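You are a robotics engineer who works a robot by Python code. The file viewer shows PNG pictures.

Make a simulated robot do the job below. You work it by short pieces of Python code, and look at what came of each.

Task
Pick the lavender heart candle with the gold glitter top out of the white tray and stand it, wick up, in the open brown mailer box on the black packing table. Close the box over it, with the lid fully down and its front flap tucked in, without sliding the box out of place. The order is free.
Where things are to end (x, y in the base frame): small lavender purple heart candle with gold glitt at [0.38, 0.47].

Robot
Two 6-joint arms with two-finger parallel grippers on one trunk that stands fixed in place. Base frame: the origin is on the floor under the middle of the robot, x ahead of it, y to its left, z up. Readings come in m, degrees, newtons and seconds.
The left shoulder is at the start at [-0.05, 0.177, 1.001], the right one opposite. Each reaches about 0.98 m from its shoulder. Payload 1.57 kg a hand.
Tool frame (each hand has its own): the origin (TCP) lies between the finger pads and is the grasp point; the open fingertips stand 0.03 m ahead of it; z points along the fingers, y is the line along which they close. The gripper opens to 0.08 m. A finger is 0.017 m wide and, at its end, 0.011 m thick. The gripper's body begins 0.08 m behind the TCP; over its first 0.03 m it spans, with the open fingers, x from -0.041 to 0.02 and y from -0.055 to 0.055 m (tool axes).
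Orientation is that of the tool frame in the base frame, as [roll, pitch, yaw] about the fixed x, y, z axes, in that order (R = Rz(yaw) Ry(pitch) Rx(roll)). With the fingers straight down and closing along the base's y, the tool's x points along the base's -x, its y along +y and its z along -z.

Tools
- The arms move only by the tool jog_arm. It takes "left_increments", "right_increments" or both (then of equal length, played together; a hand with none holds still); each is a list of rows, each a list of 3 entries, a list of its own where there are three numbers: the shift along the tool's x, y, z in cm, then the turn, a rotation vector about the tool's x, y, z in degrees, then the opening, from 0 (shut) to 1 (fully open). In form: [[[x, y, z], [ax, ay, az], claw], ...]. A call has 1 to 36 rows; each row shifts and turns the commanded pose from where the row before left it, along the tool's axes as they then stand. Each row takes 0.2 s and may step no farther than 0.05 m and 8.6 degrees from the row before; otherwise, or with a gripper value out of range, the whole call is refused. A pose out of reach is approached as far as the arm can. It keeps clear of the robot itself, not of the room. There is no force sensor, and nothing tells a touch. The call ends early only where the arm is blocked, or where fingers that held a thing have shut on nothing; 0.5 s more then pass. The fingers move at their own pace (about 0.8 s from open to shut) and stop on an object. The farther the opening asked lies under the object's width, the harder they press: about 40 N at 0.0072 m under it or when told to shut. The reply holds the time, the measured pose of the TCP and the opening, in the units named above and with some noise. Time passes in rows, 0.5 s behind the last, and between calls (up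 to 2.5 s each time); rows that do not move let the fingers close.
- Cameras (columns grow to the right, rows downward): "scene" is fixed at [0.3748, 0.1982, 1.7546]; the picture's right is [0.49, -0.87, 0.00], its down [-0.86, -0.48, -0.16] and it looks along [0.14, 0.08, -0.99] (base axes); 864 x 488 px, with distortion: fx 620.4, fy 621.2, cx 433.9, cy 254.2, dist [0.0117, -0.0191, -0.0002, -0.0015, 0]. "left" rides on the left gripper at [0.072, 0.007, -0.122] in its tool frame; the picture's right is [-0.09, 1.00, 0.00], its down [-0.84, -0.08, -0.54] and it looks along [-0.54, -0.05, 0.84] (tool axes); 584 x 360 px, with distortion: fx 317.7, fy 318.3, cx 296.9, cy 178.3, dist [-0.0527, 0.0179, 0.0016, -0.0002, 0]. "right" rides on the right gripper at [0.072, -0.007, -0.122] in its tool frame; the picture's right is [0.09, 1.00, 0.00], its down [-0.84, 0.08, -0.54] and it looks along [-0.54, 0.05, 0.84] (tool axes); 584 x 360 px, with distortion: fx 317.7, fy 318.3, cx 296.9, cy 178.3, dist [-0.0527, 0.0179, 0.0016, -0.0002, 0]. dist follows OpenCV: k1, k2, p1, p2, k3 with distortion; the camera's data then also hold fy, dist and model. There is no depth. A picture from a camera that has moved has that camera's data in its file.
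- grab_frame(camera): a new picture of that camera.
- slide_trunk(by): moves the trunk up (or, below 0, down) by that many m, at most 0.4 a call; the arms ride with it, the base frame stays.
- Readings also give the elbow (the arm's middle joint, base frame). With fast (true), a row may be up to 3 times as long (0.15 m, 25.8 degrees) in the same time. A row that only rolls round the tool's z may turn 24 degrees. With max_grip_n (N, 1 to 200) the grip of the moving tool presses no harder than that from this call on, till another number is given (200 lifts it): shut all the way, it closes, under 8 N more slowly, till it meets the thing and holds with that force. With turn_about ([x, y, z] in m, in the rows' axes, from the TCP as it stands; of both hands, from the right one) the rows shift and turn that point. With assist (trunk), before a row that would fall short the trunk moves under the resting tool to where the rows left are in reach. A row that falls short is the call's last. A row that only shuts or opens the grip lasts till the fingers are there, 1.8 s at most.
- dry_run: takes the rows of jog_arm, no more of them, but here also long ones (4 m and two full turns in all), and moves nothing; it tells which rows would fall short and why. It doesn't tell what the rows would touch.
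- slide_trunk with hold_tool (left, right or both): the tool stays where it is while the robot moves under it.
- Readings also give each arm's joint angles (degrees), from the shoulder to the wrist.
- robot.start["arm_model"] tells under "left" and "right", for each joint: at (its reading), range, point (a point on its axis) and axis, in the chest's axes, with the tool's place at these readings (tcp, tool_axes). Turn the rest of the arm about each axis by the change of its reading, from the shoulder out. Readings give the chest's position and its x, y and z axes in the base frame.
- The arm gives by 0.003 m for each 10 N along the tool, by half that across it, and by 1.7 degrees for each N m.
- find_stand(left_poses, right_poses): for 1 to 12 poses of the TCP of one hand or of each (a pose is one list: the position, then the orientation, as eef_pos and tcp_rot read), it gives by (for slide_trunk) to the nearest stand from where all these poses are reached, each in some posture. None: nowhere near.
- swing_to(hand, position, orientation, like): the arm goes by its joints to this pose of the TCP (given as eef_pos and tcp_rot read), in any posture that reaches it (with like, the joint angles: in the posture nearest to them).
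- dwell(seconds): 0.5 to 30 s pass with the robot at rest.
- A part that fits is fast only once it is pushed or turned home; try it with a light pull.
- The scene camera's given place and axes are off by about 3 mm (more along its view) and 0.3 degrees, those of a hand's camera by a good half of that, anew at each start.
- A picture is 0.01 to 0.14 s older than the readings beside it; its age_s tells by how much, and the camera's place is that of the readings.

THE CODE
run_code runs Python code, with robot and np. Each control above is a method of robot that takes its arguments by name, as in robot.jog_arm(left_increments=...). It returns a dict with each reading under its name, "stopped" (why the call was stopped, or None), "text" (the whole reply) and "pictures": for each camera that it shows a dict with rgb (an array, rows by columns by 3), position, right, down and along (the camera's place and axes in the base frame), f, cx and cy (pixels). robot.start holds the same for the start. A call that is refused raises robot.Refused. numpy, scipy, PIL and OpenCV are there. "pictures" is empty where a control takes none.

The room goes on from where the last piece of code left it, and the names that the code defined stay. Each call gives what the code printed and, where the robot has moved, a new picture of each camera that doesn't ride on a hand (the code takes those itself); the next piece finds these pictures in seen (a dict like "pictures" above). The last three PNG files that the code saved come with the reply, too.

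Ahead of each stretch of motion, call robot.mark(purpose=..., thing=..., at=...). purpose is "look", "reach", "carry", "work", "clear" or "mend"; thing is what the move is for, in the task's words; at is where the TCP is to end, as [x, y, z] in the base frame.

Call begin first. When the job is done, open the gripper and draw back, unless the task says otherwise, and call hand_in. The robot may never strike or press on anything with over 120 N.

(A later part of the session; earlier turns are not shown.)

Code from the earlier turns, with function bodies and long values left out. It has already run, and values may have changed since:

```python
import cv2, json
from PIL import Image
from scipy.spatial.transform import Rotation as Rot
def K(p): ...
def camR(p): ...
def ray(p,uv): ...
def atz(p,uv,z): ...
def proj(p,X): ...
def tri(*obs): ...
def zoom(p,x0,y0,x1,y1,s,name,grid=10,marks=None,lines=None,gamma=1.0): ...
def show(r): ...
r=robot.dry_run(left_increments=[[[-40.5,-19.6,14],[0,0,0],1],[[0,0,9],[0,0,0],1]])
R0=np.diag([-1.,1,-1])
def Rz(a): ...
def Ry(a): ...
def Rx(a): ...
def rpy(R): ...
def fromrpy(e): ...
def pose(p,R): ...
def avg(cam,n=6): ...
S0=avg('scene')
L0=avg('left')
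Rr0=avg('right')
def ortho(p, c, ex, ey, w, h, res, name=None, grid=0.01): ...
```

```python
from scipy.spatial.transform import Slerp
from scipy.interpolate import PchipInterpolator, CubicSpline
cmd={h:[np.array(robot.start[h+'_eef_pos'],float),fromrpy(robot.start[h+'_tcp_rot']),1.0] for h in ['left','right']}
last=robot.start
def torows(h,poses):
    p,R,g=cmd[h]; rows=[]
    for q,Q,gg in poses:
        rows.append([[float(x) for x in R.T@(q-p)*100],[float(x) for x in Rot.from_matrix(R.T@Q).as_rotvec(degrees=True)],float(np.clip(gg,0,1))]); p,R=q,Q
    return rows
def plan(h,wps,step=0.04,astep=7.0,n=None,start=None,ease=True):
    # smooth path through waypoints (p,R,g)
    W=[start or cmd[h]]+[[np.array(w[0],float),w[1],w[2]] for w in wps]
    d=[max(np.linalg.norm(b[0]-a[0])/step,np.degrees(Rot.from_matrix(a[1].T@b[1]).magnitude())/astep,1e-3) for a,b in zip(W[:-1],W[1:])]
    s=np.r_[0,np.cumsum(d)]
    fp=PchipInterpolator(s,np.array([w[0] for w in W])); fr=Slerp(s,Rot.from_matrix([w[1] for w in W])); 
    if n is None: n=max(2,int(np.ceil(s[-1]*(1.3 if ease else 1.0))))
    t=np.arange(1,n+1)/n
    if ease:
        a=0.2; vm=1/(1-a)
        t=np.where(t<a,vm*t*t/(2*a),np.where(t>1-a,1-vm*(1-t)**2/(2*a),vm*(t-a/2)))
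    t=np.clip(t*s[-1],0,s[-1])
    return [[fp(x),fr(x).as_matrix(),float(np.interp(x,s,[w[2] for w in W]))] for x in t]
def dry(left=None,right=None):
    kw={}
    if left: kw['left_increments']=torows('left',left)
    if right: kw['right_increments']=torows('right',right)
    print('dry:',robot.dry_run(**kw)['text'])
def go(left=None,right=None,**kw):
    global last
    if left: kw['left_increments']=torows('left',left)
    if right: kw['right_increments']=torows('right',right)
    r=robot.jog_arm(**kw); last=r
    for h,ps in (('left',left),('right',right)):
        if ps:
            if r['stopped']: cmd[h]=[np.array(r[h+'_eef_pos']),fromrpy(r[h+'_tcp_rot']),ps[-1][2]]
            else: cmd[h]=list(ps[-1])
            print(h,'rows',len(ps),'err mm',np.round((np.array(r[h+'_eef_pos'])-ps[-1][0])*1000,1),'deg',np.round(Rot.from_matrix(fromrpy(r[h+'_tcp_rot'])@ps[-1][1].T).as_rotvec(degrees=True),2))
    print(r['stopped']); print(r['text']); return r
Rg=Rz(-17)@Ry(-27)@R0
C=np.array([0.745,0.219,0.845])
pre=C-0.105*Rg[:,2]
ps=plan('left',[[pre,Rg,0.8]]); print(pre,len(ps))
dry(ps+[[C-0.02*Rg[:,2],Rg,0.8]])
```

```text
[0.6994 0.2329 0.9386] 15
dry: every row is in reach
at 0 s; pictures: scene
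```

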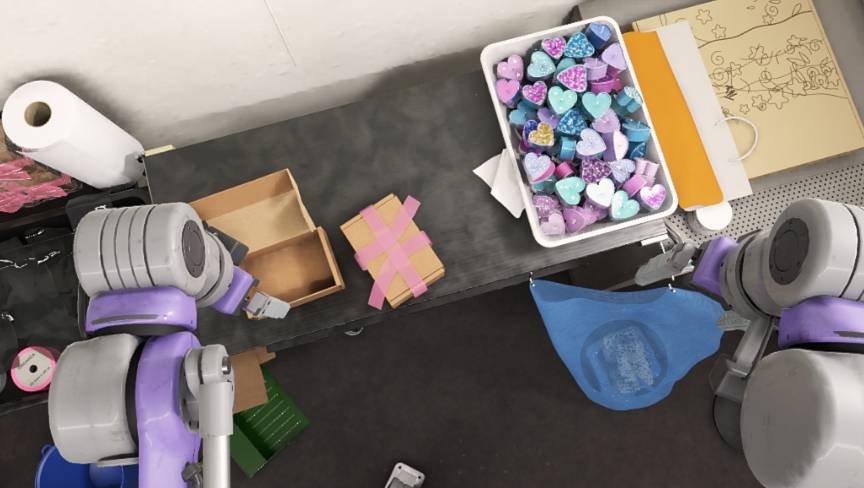

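```python
robot.mark(purpose='reach',thing='lavender heart candle with the gold glitter top',at=[float(x) for x in C-0.02*Rg[:,2]])
go(ps)
L1=avg('left');S1=avg('scene');R1=avg('right')
zoom(L1,0,0,584,360,2,'a.png',grid=50)
zoom(S1,170,150,370,330,6,'b.png')
print(proj(L1,C))
```

```text
left rows 15 err mm [-2.4 -0.9 -0.2] deg [-0.08  0.34  0.11]
None
t: 3.5
left_eef_pos: [0.697, 0.232, 0.9384]
left_tcp_rot: [-179.8, 26.7, 163.2]
left_gripper_width: 0.0643
left_joint angles: [7.7, 40.2, 0.0, 97.8, 13.9, 58.4, -29.0]
left_elbow: [0.2028, 0.2073, 1.2328]
right_eef_pos: [0.5482, 0.0083, 1.1631]
right_tcp_rot: [-180.0, 0.1, -180.0]
right_gripper_width: 0.08
right_joint angles: [-18.8, 43.3, 0.0, 48.7, -2.5, 82.7, 18.9]
right_elbow: [0.2034, -0.1023, 1.2186]
left joints allow a turn about the tool's z of: [140.0, -200.0]
trunk travel left (down, up): [-0.283, 0.045]
chest position: [-0.0808, 0.0003, 1.0057]
chest axes: [[0.9909, 0.0, -0.1342], [0.0, 1.0, 0.0], [0.1342, 0.0, 0.9909]]
[[299.5754  96.3294]]
at 4 s; pictures: scene, a.png, b.png
```

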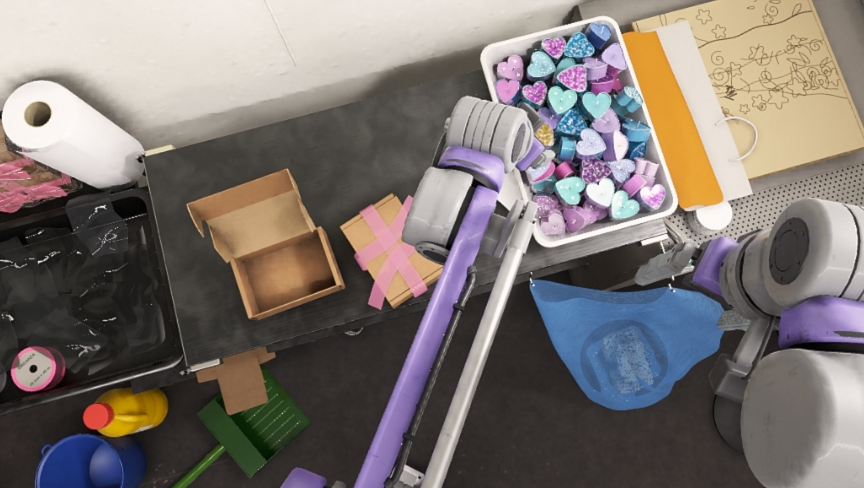

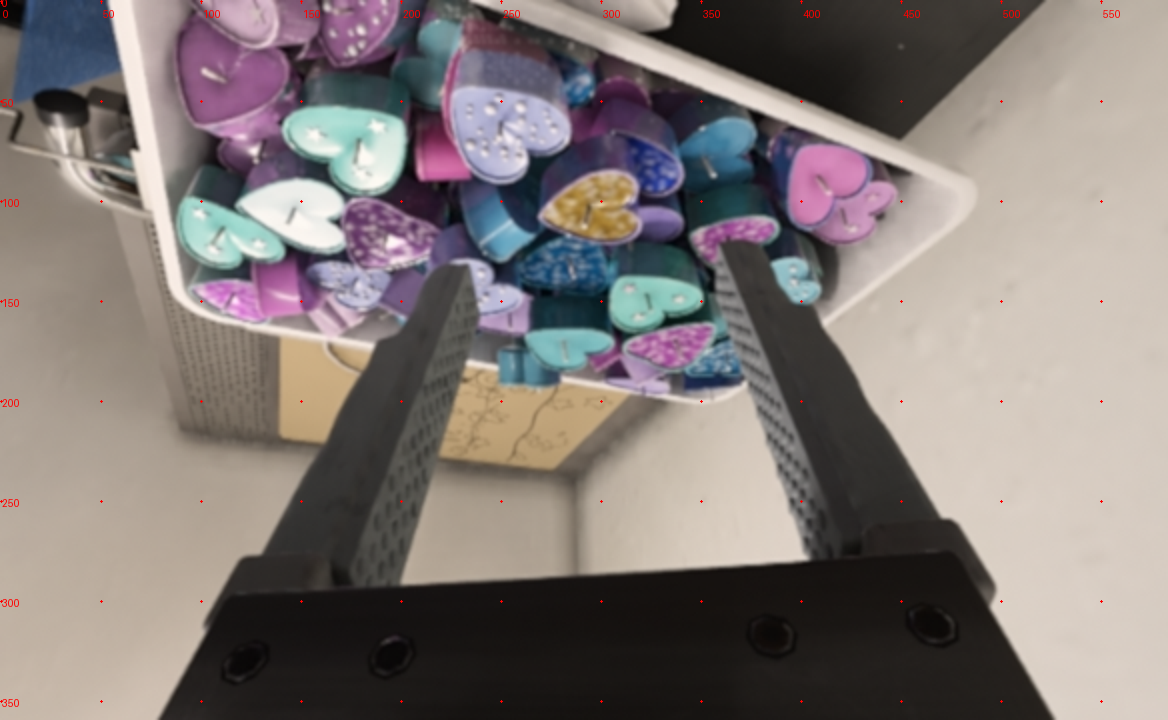

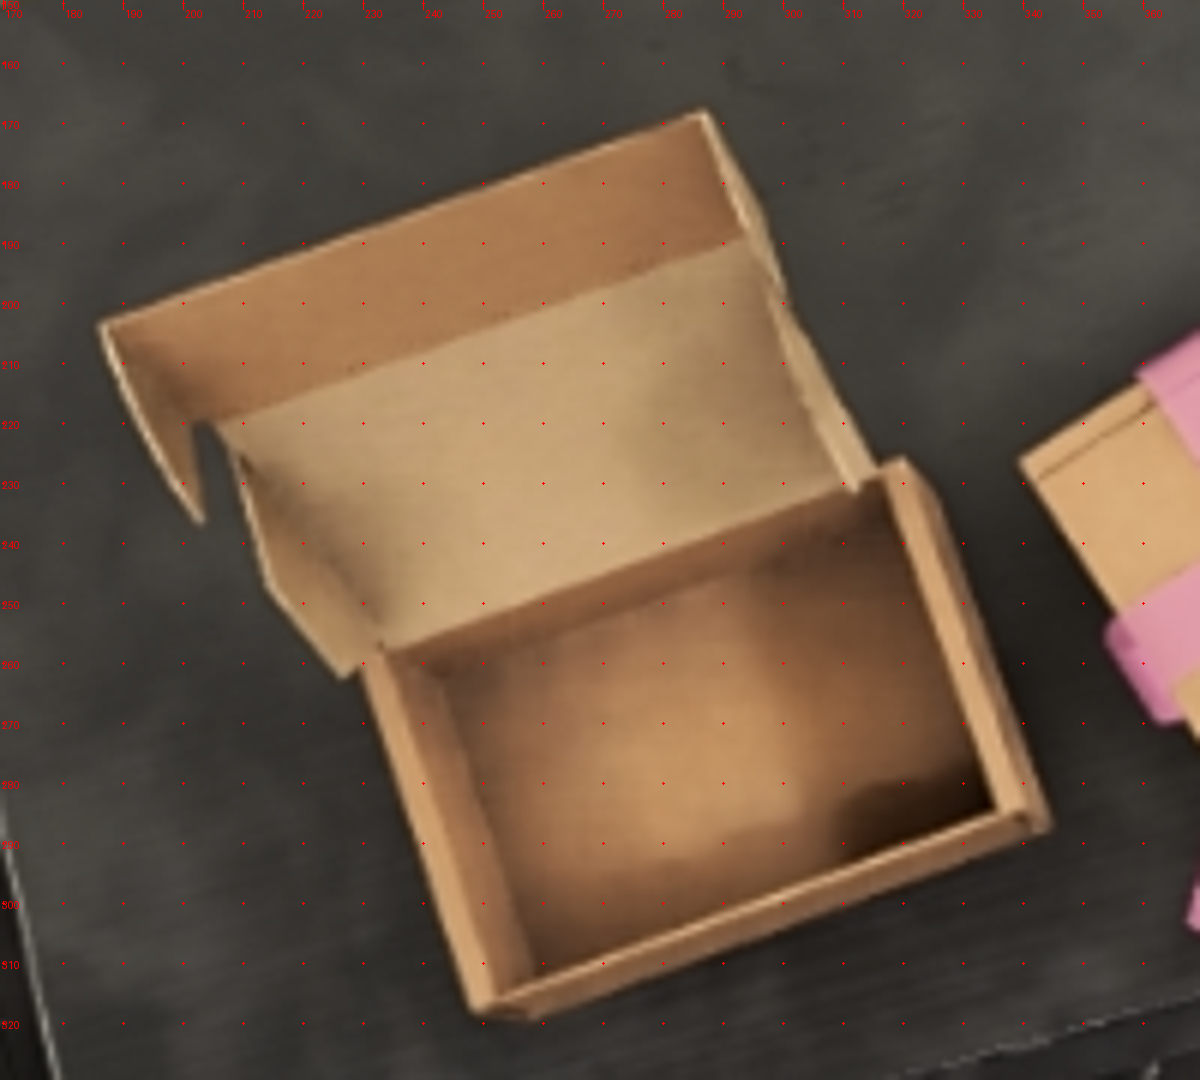

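```python
zoom(L1,230,35,360,150,9,'a.png',gamma=0.7)
zoom(S0,510,105,580,165,15,'b.png',gamma=0.9)
```

```text
at 4 s; pictures: a.png, b.png
```

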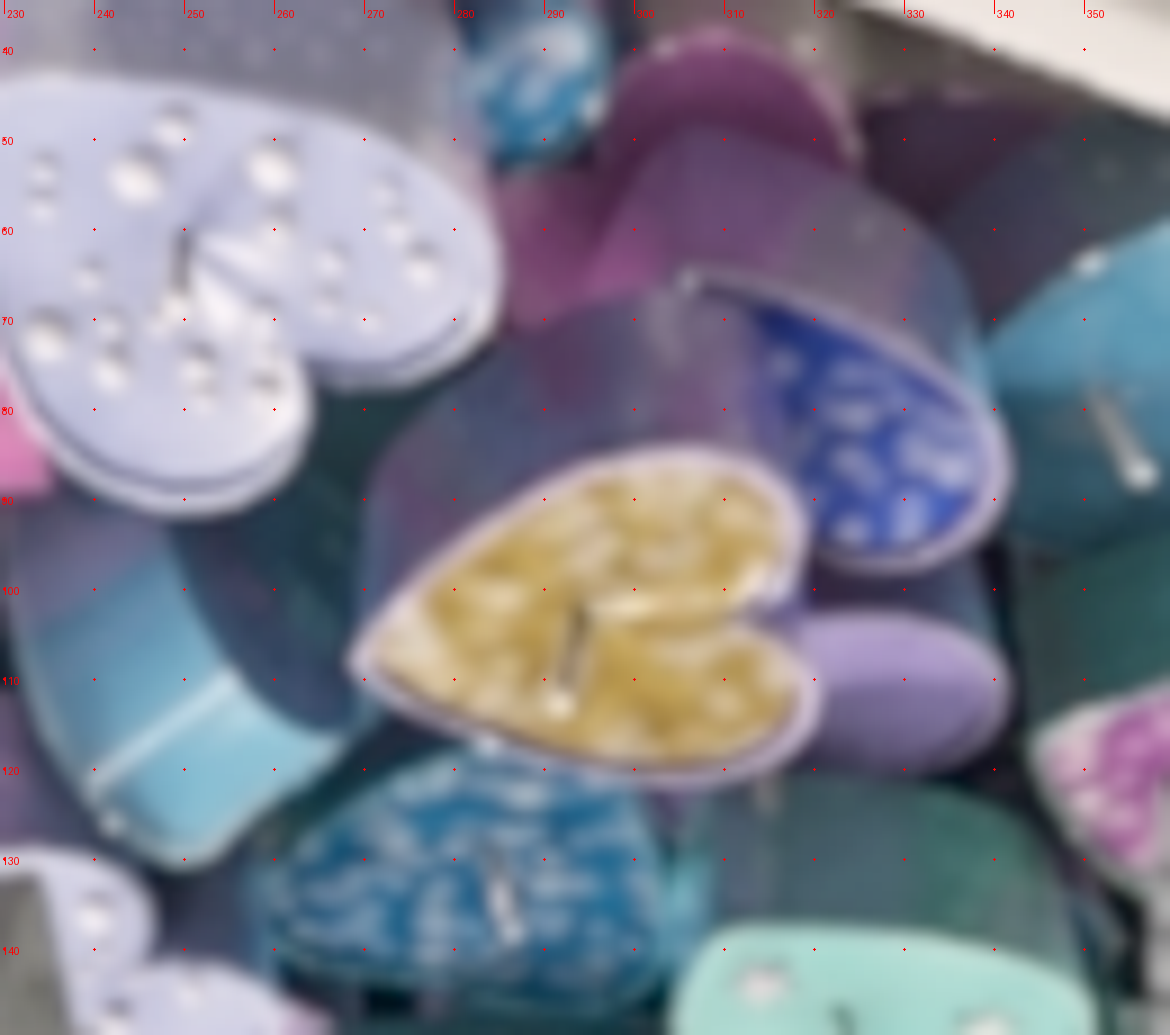

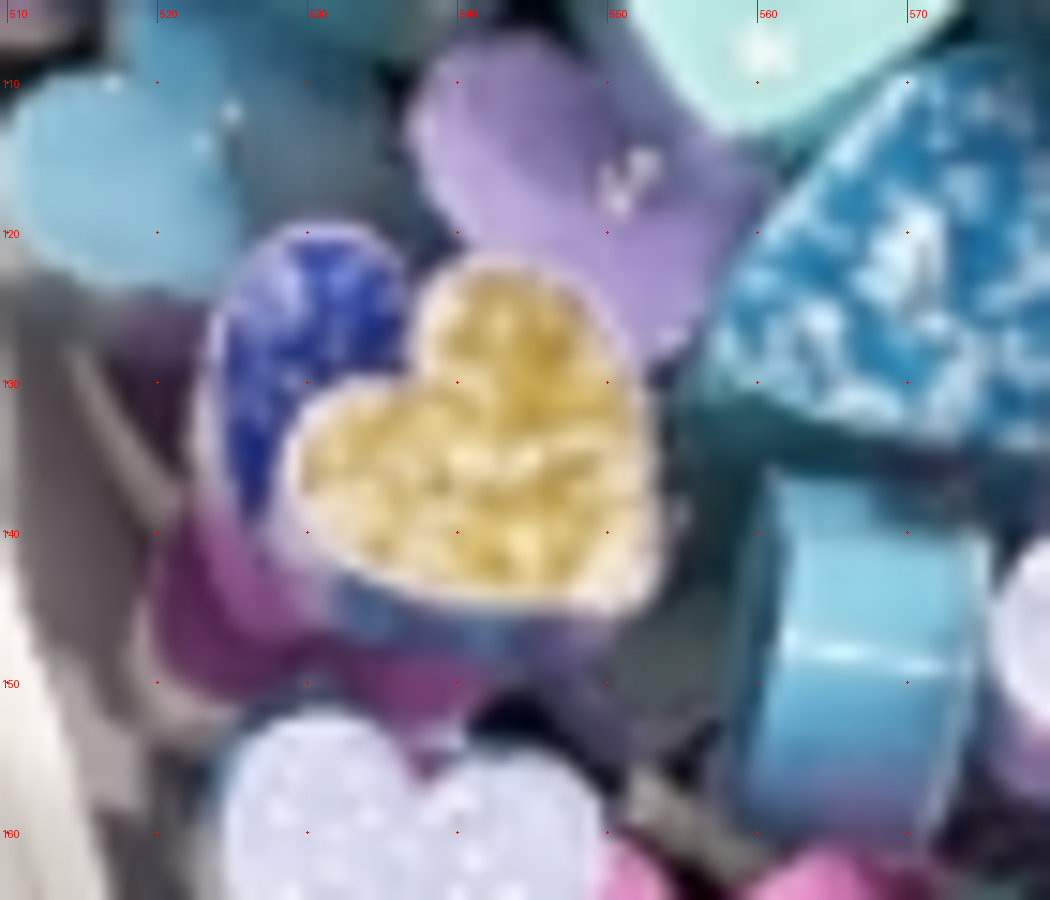

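```python
from scipy.optimize import least_squares
oL=np.array([(348,660),(375,618),(430,560),(500,505),(570,465),(640,447),(710,445),(770,465),(800,500),(810,540),(800,585),(750,615),(800,645),(821,690),(805,740),(760,775),(690,787),(600,778),(500,750),(420,718),(370,690)])/9+(229.5,34.5)
oS=np.array([(645,598),(600,615),(520,610),(440,597),(370,575),(310,535),(282,480),(290,425),(330,385),(380,376),(412,385),(412,320),(440,272),(490,252),(550,265),(600,310),(640,380),(658,460),(662,540)])/15+(509.5,104.5)
def onplane(p,uv,c,n):
    o,d=ray(p,uv); return o+d*((c-o)@n)/(d@n)
def res(x):
    c=np.array([0.745,0.219,x[0]]);n=np.array([x[1],x[2],1])
    X=np.array([onplane(L1,u,c,n) for u in oL])+[0,x[3],0]
    uv=proj(S0,X)
    return [cv2.pointPolygonTest((oS*100).astype(np.float32),(float(u[0]*100),float(u[1]*100)),True)/100-x[4] for i,u in enumerate(uv) if i!=11]
f=least_squares(res,[0.85,0.01,0.01,0.001,0.1],diff_step=None,x_scale=[.001,.05,.05,.001,.3],jac=lambda x:np.stack([(np.array(res(x+d))-np.array(res(x-d)))/(2*d.sum()) for d in np.diag([1e-4,5e-3,5e-3,1e-4,.01])],1))
print(f.x,np.round(f.fun,2))
c=np.array([0.745,0.219,f.x[0]]);nC=np.array([f.x[1],f.x[2],1]);nC/=np.linalg.norm(nC)
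XC=np.array([onplane(L1,u,c,nC) for u in oL]);print(XC)
print('blue lobe',*tri((S0,(528,120)),(L1,(341,90))))
print('blue side candle crease',*tri((S0,(561.5,147.5)),(L1,(255.5,110))),*tri((S0,(573.5,148.5)),(L1,(240,121.5))))
print('blue side corner',*tri((S0,(561,136)),(L1,(268,116.5))))
print('lav notch',*tri((S0,(538,157)),(L1,(262,75))))
print('teal corner',*tri((S0,(556.5,129)),(L1,(284,117))))
for h in [0.02]:
    zoom(L1,230,35,360,150,9,'a.png',gamma=0.6,lines=[proj(L1,XC),proj(L1,XC-nC*h)])
    zoom(S0,510,105,580,165,15,'b.png',gamma=0.9,lines=[proj(S0,XC+[0,f.x[3],0]),proj(S0,XC-nC*h+[0,f.x[3],0])])
    zoom(L0,180,250,260,310,12,'c.png',gamma=0.6,lines=[proj(L0,XC),proj(L0,XC-nC*h)])
```

```text
[ 0.8531 -0.0251 -0.001   0.0004  0.0765] [ 0.12  0.57  0.11 -0.16 -0.35 -0.22 -0.08  0.12  0.47  0.2  -0.4  -0.4
  0.04  0.2  -0.22 -0.13  0.2   0.27 -0.01 -0.33]
[[0.7389 0.1968 0.853 ]
 [0.7356 0.2008 0.8529]
 [0.7317 0.2073 0.8528]
 [0.7287 0.2144 0.8527]
 [0.7271 0.2208 0.8527]
 [0.7276 0.2262 0.8527]
 [0.7294 0.231  0.8528]
 [0.733  0.2344 0.8529]
 [0.7371 0.2354 0.853 ]
 [0.7412 0.2348 0.8531]
 [0.7454 0.2326 0.8532]
 [0.7469 0.228  0.8532]
 [0.7516 0.2306 0.8533]
 [0.7572 0.2305 0.8535]
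 [0.7623 0.2275 0.8536]
 [0.7648 0.2226 0.8536]
 [0.7639 0.2167 0.8536]
 [0.7598 0.2101 0.8535]
 [0.7533 0.2038 0.8533]
 [0.7472 0.1993 0.8532]
 [0.7427 0.1969 0.8531]]
blue lobe [0.7622 0.2477 0.8342] [array([0.3, 0.5]), array([1.2, 0.1])]
blue side candle crease [0.7447 0.1828 0.8447] [array([-0.1, -0.2]), array([-0.4, -0.2])] [0.7519 0.1658 0.8447] [array([-0. ,  0.1]), array([0.2, 0.1])]
blue side corner [0.7586 0.1898 0.844 ] [array([0.5, 1.7]), array([3.2, 1.3])]
lav notch [0.7101 0.2067 0.8533] [array([-0. ,  0.1]), array([0.3, 0.1])]
teal corner [0.7658 0.2007 0.8426] [array([0.7, 1.8]), array([3.5, 1.2])]
at 4 s; pictures: a.png, b.png, c.png
```

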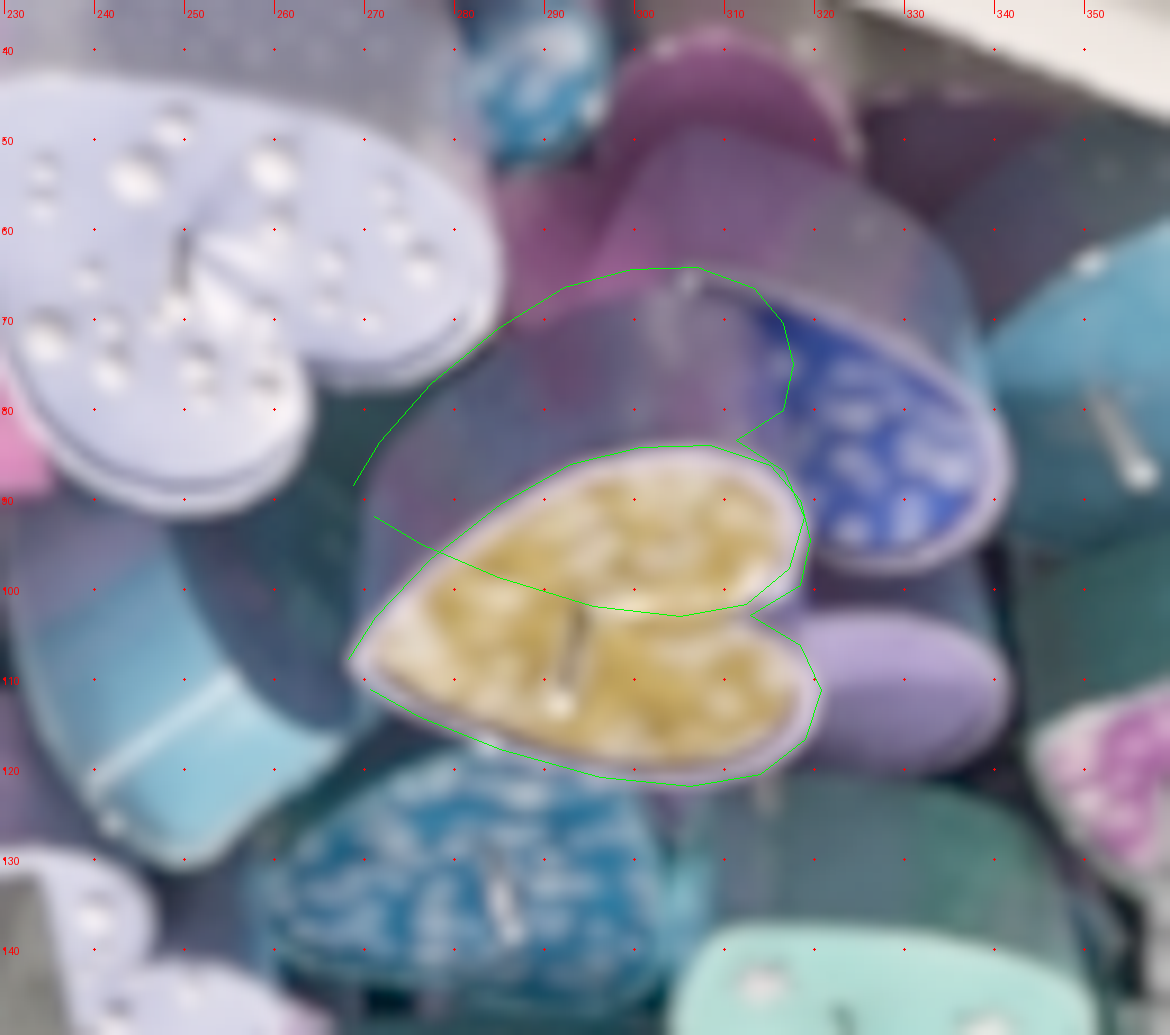

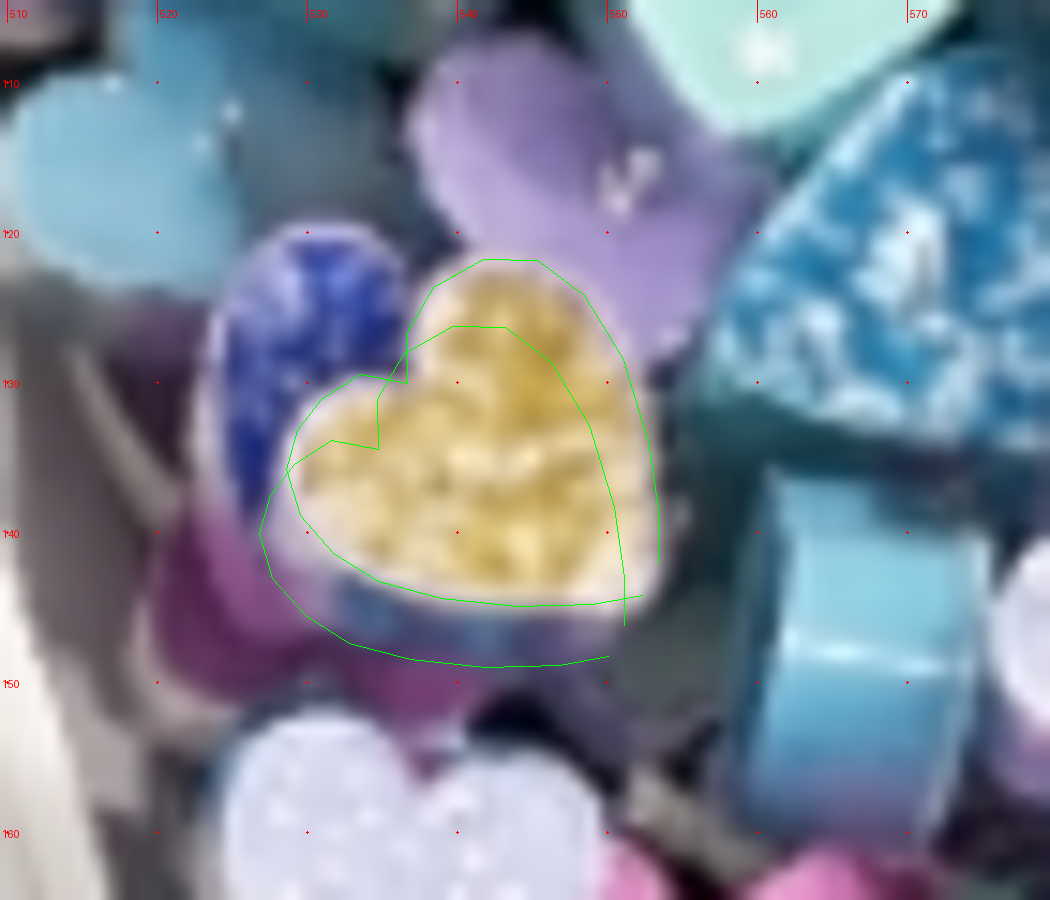

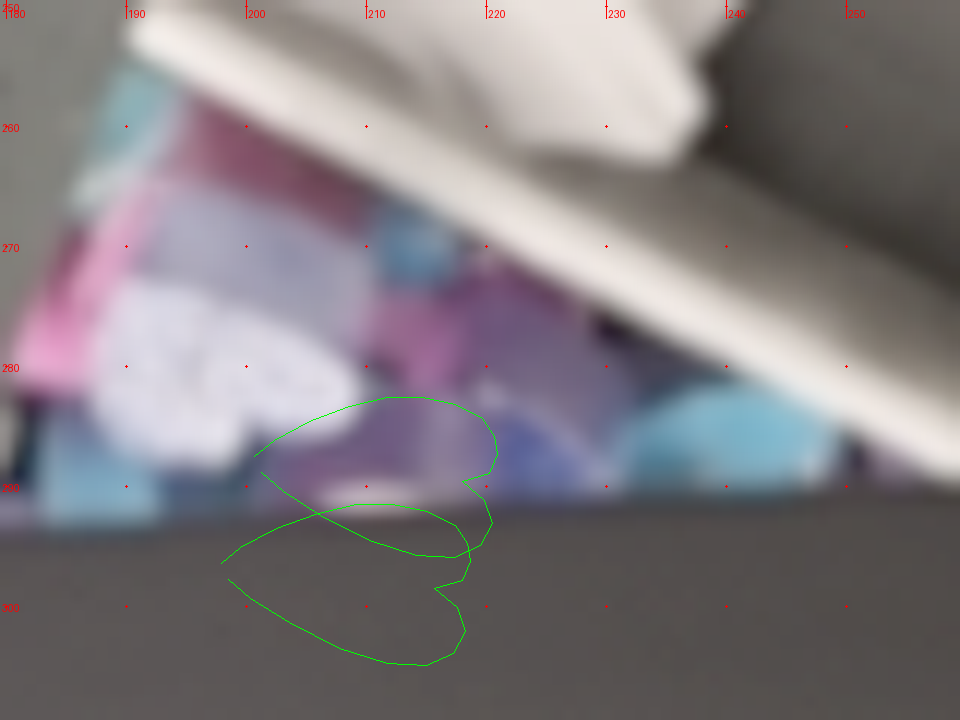

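```python
def meas(h,r=None):
    r=r or last; return np.array(r[h+'_eef_pos']),fromrpy(r[h+'_tcp_rot']),r[h+'_gripper_width']
def fingers(p,R,w):
    Ls=[]
    for s in (-1,1):
        Ls.append(np.array([[-.0085,s*w/2,-.02],[-.0085,s*w/2,.03],[.0085,s*w/2,.03],[.0085,s*w/2,-.02]])@R.T+p)
        Ls.append(np.array([[-.0085,s*w/2,.03],[-.0085,s*(w/2+.011),.03],[.0085,s*(w/2+.011),.03],[.0085,s*w/2,.03]])@R.T+p)
    return Ls
r=robot.grab_frame(camera='left'); print(r['text'])
p,R,w=meas('left')
zoom(L1,190,90,420,230,5,'a.png',gamma=0.6,lines=[proj(L1,l) for l in fingers(p,R,w)])
Rg=Rz(-13.5)@Ry(-26.5)@R0
cc=np.array([0.7429,0.2149,0.847])
G=cc-Rg[:,2]*(0.03-0.0067)+Rg[:,1]*0.0012
print(G)
zoom(S0,510,105,580,165,15,'b.png',gamma=0.9,lines=[proj(S0,l) for l in fingers(G,Rg,0.046)])
zoom(R1,330,80,584,280,4,'c.png',gamma=0.9,lines=[proj(R1,l) for l in fingers(p,R,w)])
```

```text
taken
[0.7331 0.2185 0.8679]
at 4 s; pictures: a.png, b.png, c.png
```

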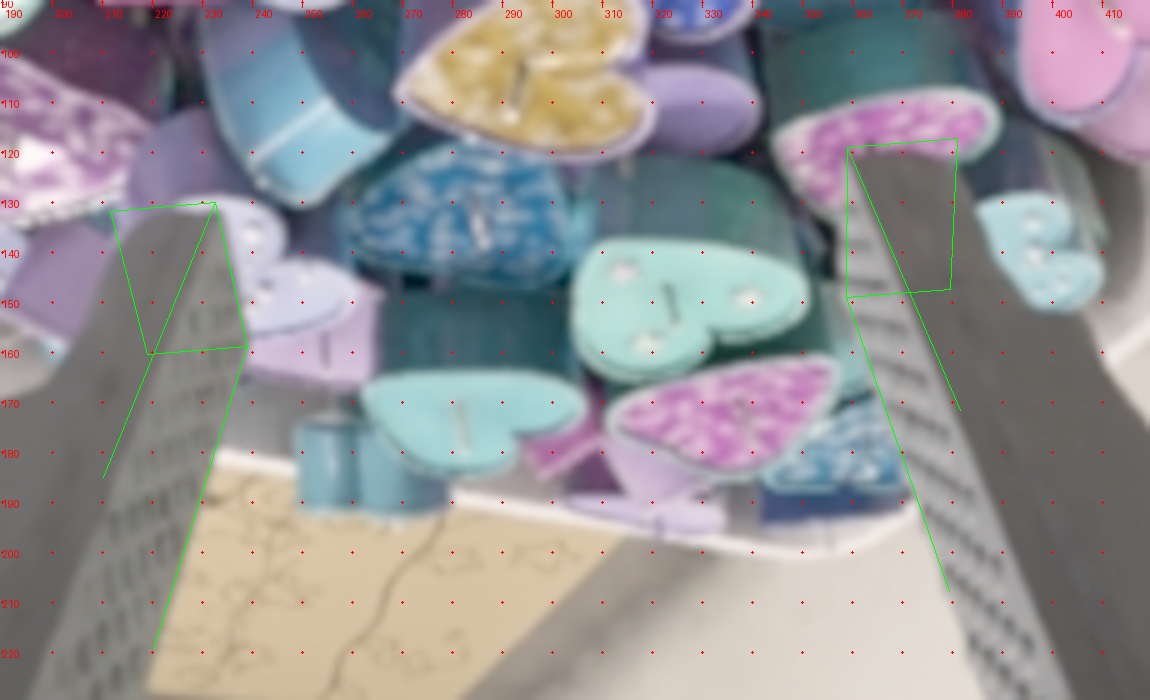

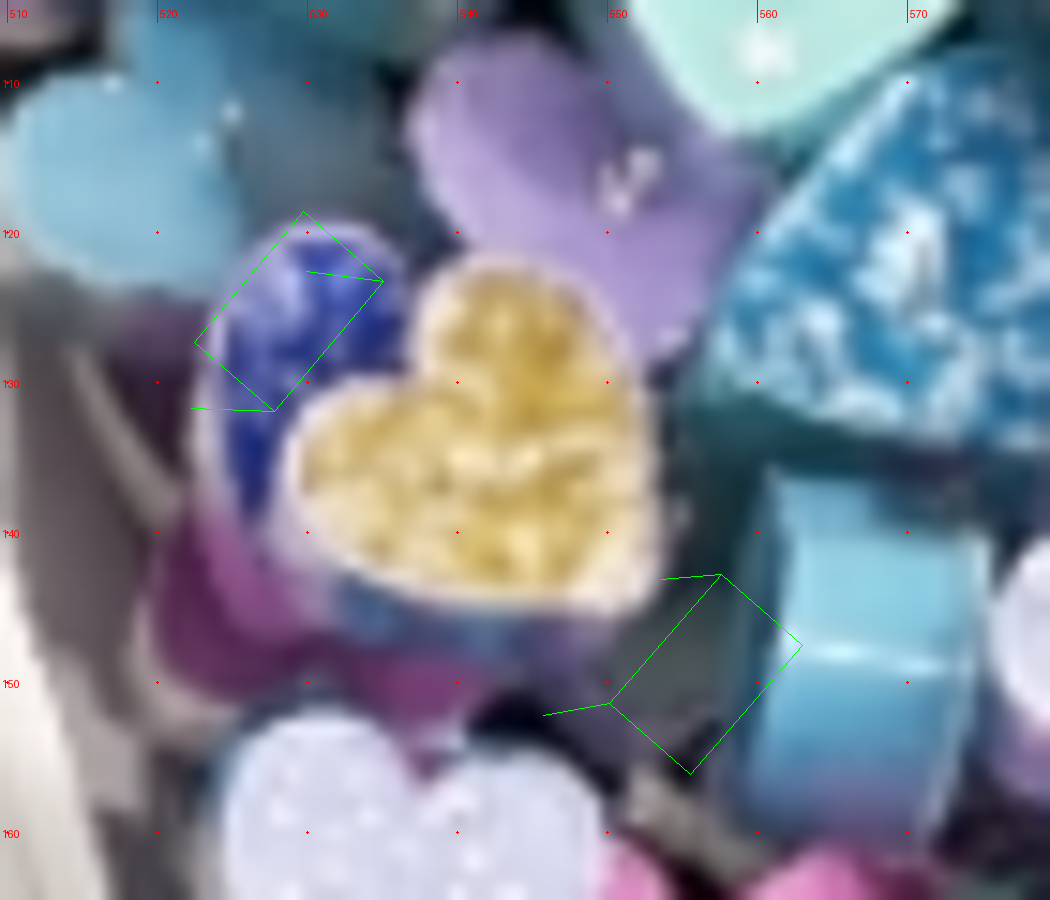

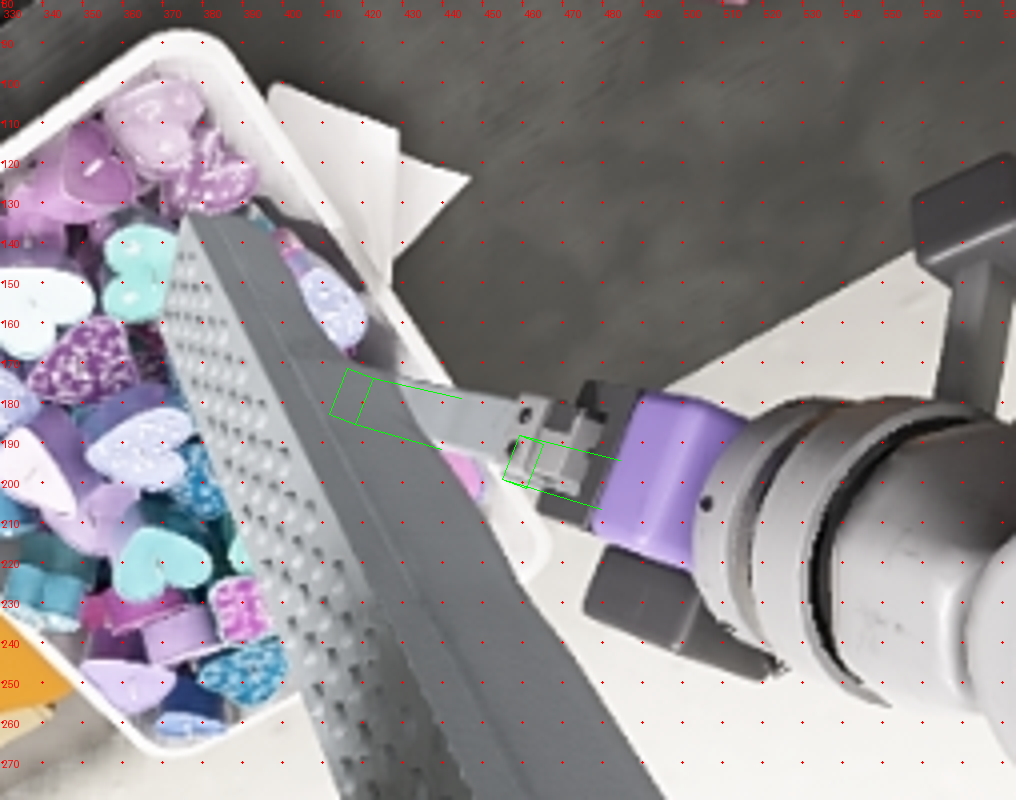

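```python
camT={}
for h,pp in (('left',L0),('right',Rr0)):
    p0,R00,_=meas(h,robot.start)
    camT[h]=(R00.T@(pp['position']-p0),R00.T@camR(pp))
def toolfrom(h,pp):
    R=camR(pp)@camT[h][1].T; R=Rot.from_matrix(R).as_matrix(); return pp['position']-R@camT[h][0],R
print(toolfrom('left',L1)[0]-cmd['left'][0])
off=cmd['left'][0]-toolfrom('left',L1)[0]
A=G+np.array([-0.006,0.0015,0.024])
go(plan('left',[[A+off,Rg,0.046/0.08]],step=0.015))
L2=avg('left'); p,R=toolfrom('left',L2); print(p-A)
zoom(L2,190,60,420,230,5,'a.png',gamma=0.6,lines=[proj(L2,l) for l in fingers(G,Rg,0.046)]+[proj(L2,XC)])
```

```text
[-0.0012 -0.0002 -0.0023]
left rows 5 err mm [-2.  -0.1 -1. ] deg [-0.02 -0.1  -0.1 ]
None
t: 5.2
left_eef_pos: [0.7262, 0.2201, 0.8932]
left_tcp_rot: [180.0, 26.6, 166.4]
left_gripper_width: 0.0448
left_joint angles: [5.8, 47.6, 0.0, 99.5, 10.9, 57.5, -23.0]
left_elbow: [0.2312, 0.2049, 1.1961]
right_eef_pos: [0.5482, 0.0084, 1.1631]
right_tcp_rot: [-180.0, 0.1, -180.0]
right_gripper_width: 0.08
right_joint angles: [-18.8, 43.3, 0.0, 48.7, -2.5, 82.7, 18.9]
right_elbow: [0.2034, -0.1023, 1.2186]
left joints allow a turn about the tool's z of: [150.0, -190.0]
trunk travel left (down, up): [-0.283, 0.045]
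chest position: [-0.0808, 0.0003, 1.0057]
chest axes: [[0.991, 0.0, -0.1342], [0.0, 1.0, 0.0], [0.1342, 0.0, 0.991]]
[-0.001   0.0008  0.0015]
at 5 s; pictures: scene, a.png
```

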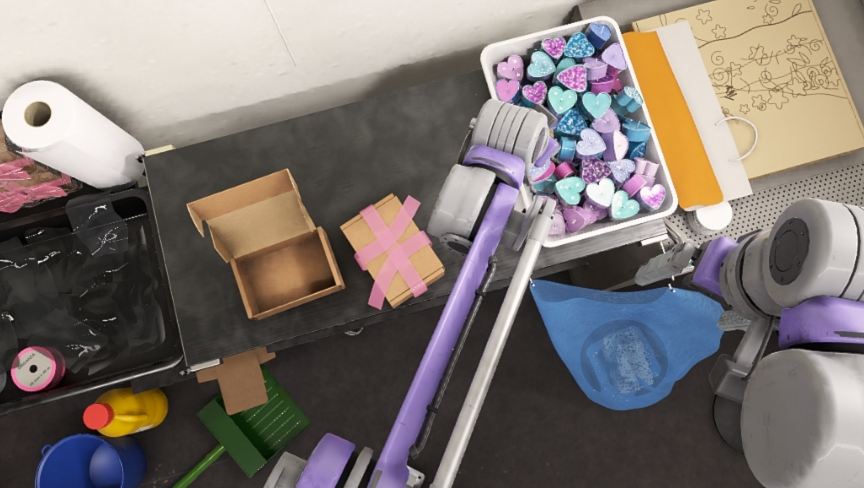

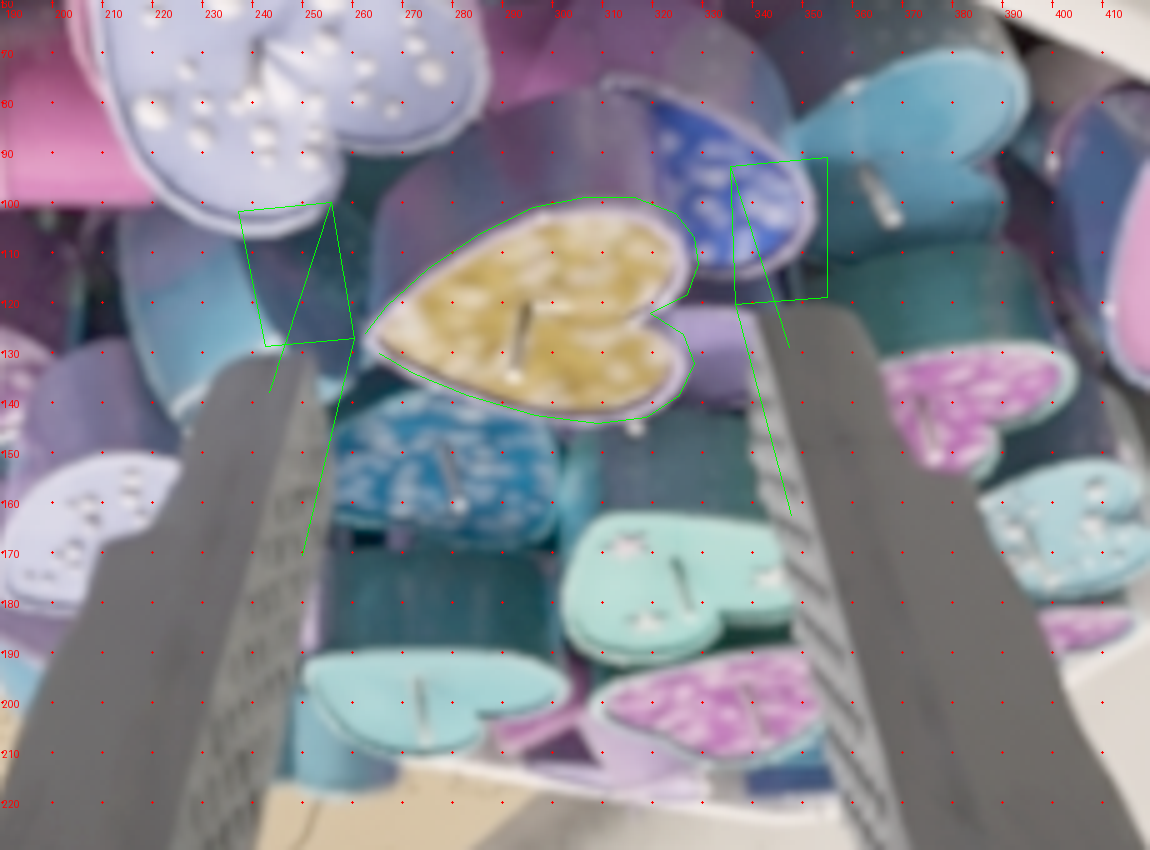

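```python
off=np.array([0.002,-0.0003,0.0008])
G2=G-Rg[:,1]*0.0007
ps=plan('left',[[G2+off,Rg,0.046/0.08]],step=0.009)
ps+= [list(ps[-1])]+[[G2+off,Rg,0.0]]*2
go(ps,max_grip_n=15)
L3=avg('left'); p,R=toolfrom('left',L3); print(p-G2)
zoom(L3,190,60,420,230,5,'a.png',gamma=0.6,lines=[proj(L3,XC)])
```

```text
left rows 7 err mm [-1.8  1.2 -2.3] deg [-0.02 -0.1  -0.2 ]
None
t: 7.9
left_eef_pos: [0.7331, 0.2187, 0.8664]
left_tcp_rot: [180.0, 26.6, 166.3]
left_gripper_width: 0.0375
left_joint angles: [5.4, 50.8, 0.0, 101.4, 10.8, 57.4, -22.7]
left_elbow: [0.2431, 0.2026, 1.18]
right_eef_pos: [0.5482, 0.0084, 1.163]
right_tcp_rot: [-180.0, 0.1, -179.9]
right_gripper_width: 0.08
right_joint angles: [-18.8, 43.3, 0.0, 48.7, -2.5, 82.7, 18.9]
right_elbow: [0.2034, -0.1023, 1.2186]
left joints allow a turn about the tool's z of: [150.0, -190.0]
trunk travel left (down, up): [-0.283, 0.045]
chest position: [-0.0808, 0.0003, 1.0057]
chest axes: [[0.9909, 0.0, -0.1343], [0.0, 1.0, 0.0], [0.1343, 0.0, 0.9909]]
[ 0.0009  0.0013 -0.0014]
at 8 s; pictures: scene, a.png
```

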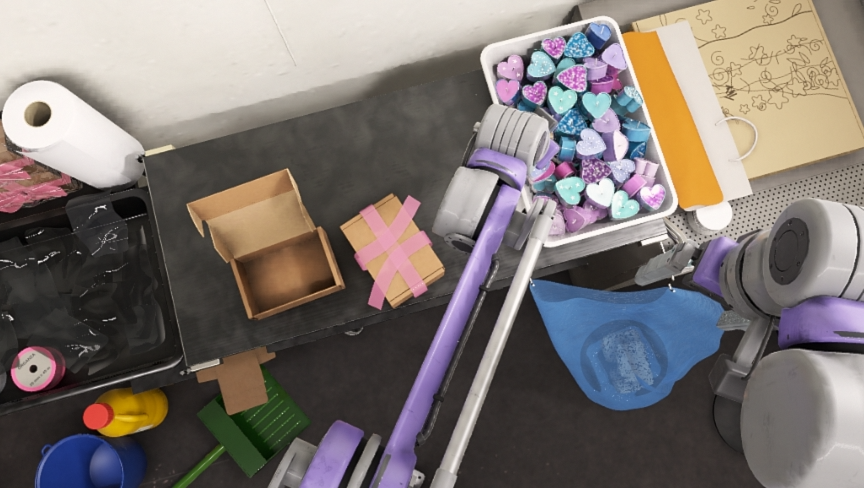

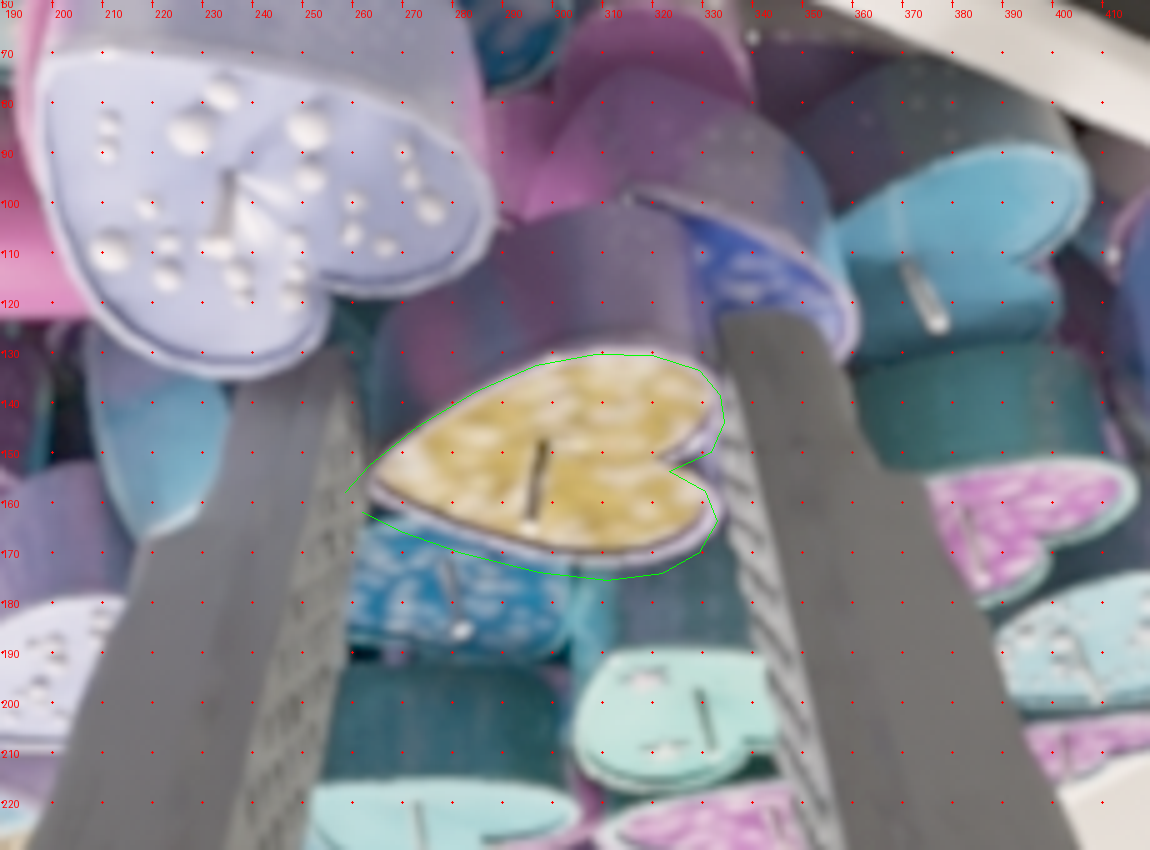

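```python
zs=lambda x,y:(x/6+169.5,y/6+149.5)
zl=lambda x,y:(x/5+259.5,y/5-0.5)
pts={'flapL':((98,325),(1116,584)),'flapR':((706,107),(601,1069)),'earL':((200,526),(908,411)),'earR':((788,305),(443,911)),'foldL':((217,422),(944,487)),'foldR':((748,233),(530,915)),
'dustR2':((857,492),(329,718)),'dustR1':((790,368),(398,828)),'FR':((1033,812),(56,498)),'BR':((905,456),(348,692)),'FRi':((997,808),(82,483)),'FLi':((496,995),(393,30)),'BLi':((385,652),(686,268)),'BRi':((880,475),(355,662))}
B={}
for k,(a,b) in pts.items():
    B[k],e=tri((S1,zs(*a)),(L0,zl(*b))); print(k,B[k],e)
U=(B['FLi']-B['FRi'])+(B['BLi']-B['BRi'])+(B['flapL']-B['flapR']);U[2]=0;U/=np.linalg.norm(U)
V=np.array([U[1],-U[0],0]);Z=np.array([0,0,1.])
O=(B['BLi']+B['BRi'])/2
print(U,V,O,np.degrees(np.arctan2(V[1],V[0])))
tb=lambda X:np.array([(X-O)@V,(X-O)@U,X[2]])
fb=lambda v,u,z:np.array([O[0],O[1],0])+v*V+u*U+z*Z
for k in B: print(k,tb(B[k]))
print('target',tb(np.array([0.38,0.47,0.77])))
ortho(S1,fb(0,0.066,0.88),V,-Z,0.24,0.24,0.00024,'a.png')
ortho(L0,fb(0,-0.066,0.88),V,-Z,0.24,0.24,0.00024,'b.png')
```

```text
flapL [0.3877 0.5803 0.9494] [array([2.3, 0.8]), array([ 3.7, -0.3])]
flapR [0.4961 0.4922 0.9453] [array([1.1, 1. ]), array([1.8, 0.5])]
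earL [0.3597 0.545  0.9303] [array([1.5, 0.8]), array([2.6, 0.1])]
earR [0.4687 0.4608 0.9198] [array([0.8, 1. ]), array([1.5, 0.6])]
foldL [0.382  0.5631 0.9104] [array([1.6, 0.8]), array([2.6, 0. ])]
foldR [0.4807 0.4827 0.906 ] [array([0.7, 0.7]), array([1.1, 0.4])]
dustR2 [0.4432 0.4389 0.8703] [array([0.2, 0.4]), array([0.5, 0.3])]
dustR1 [0.4566 0.4548 0.905 ] [array([1.9, 2.4]), array([3.4, 1.5])]
FR [0.3995 0.3731 0.8175] [array([-0.2, -0.5]), array([-0.5, -0.4])]
BR [0.4612 0.447  0.8198] [array([0.2, 0.3]), array([0.3, 0.2])]
FRi [0.3956 0.3807 0.8201] [array([-0.1, -0.3]), array([-0.3, -0.2])]
FLi [0.2964 0.4594 0.8431] [array([-0.2, -0.8]), array([-0.8, -0.8])]
BLi [0.3532 0.5287 0.8349] [array([0.8, 0.8]), array([1.4, 0.5])]
BRi [0.4537 0.4499 0.8178] [array([0.4, 0.6]), array([0.8, 0.4])]
[-0.7819  0.6233  0.    ] [0.6233 0.7819 0.    ] [0.4034 0.4893 0.8264] 51.43902902262244
flapL [0.0614 0.069  0.9494]
flapR [ 0.0601 -0.0706  0.9453]
earL [0.0163 0.0689 0.9303]
earR [ 0.0184 -0.0689  0.9198]
foldL [0.0443 0.0628 0.9104]
foldR [ 0.043  -0.0646  0.906 ]
dustR2 [-0.0147 -0.0625  0.8703]
dustR1 [ 0.0062 -0.0631  0.905 ]
FR [-0.0933 -0.0694  0.8175]
BR [ 0.0029 -0.0716  0.8198]
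FRi [-0.0898 -0.0616  0.8201]
FLi [-0.0901  0.065   0.8431]
BLi [-0.0005  0.0639  0.8349]
BRi [ 0.0005 -0.0639  0.8178]
target [-0.0297  0.0063  0.77  ]
at 8 s; pictures: a.png, b.png
```

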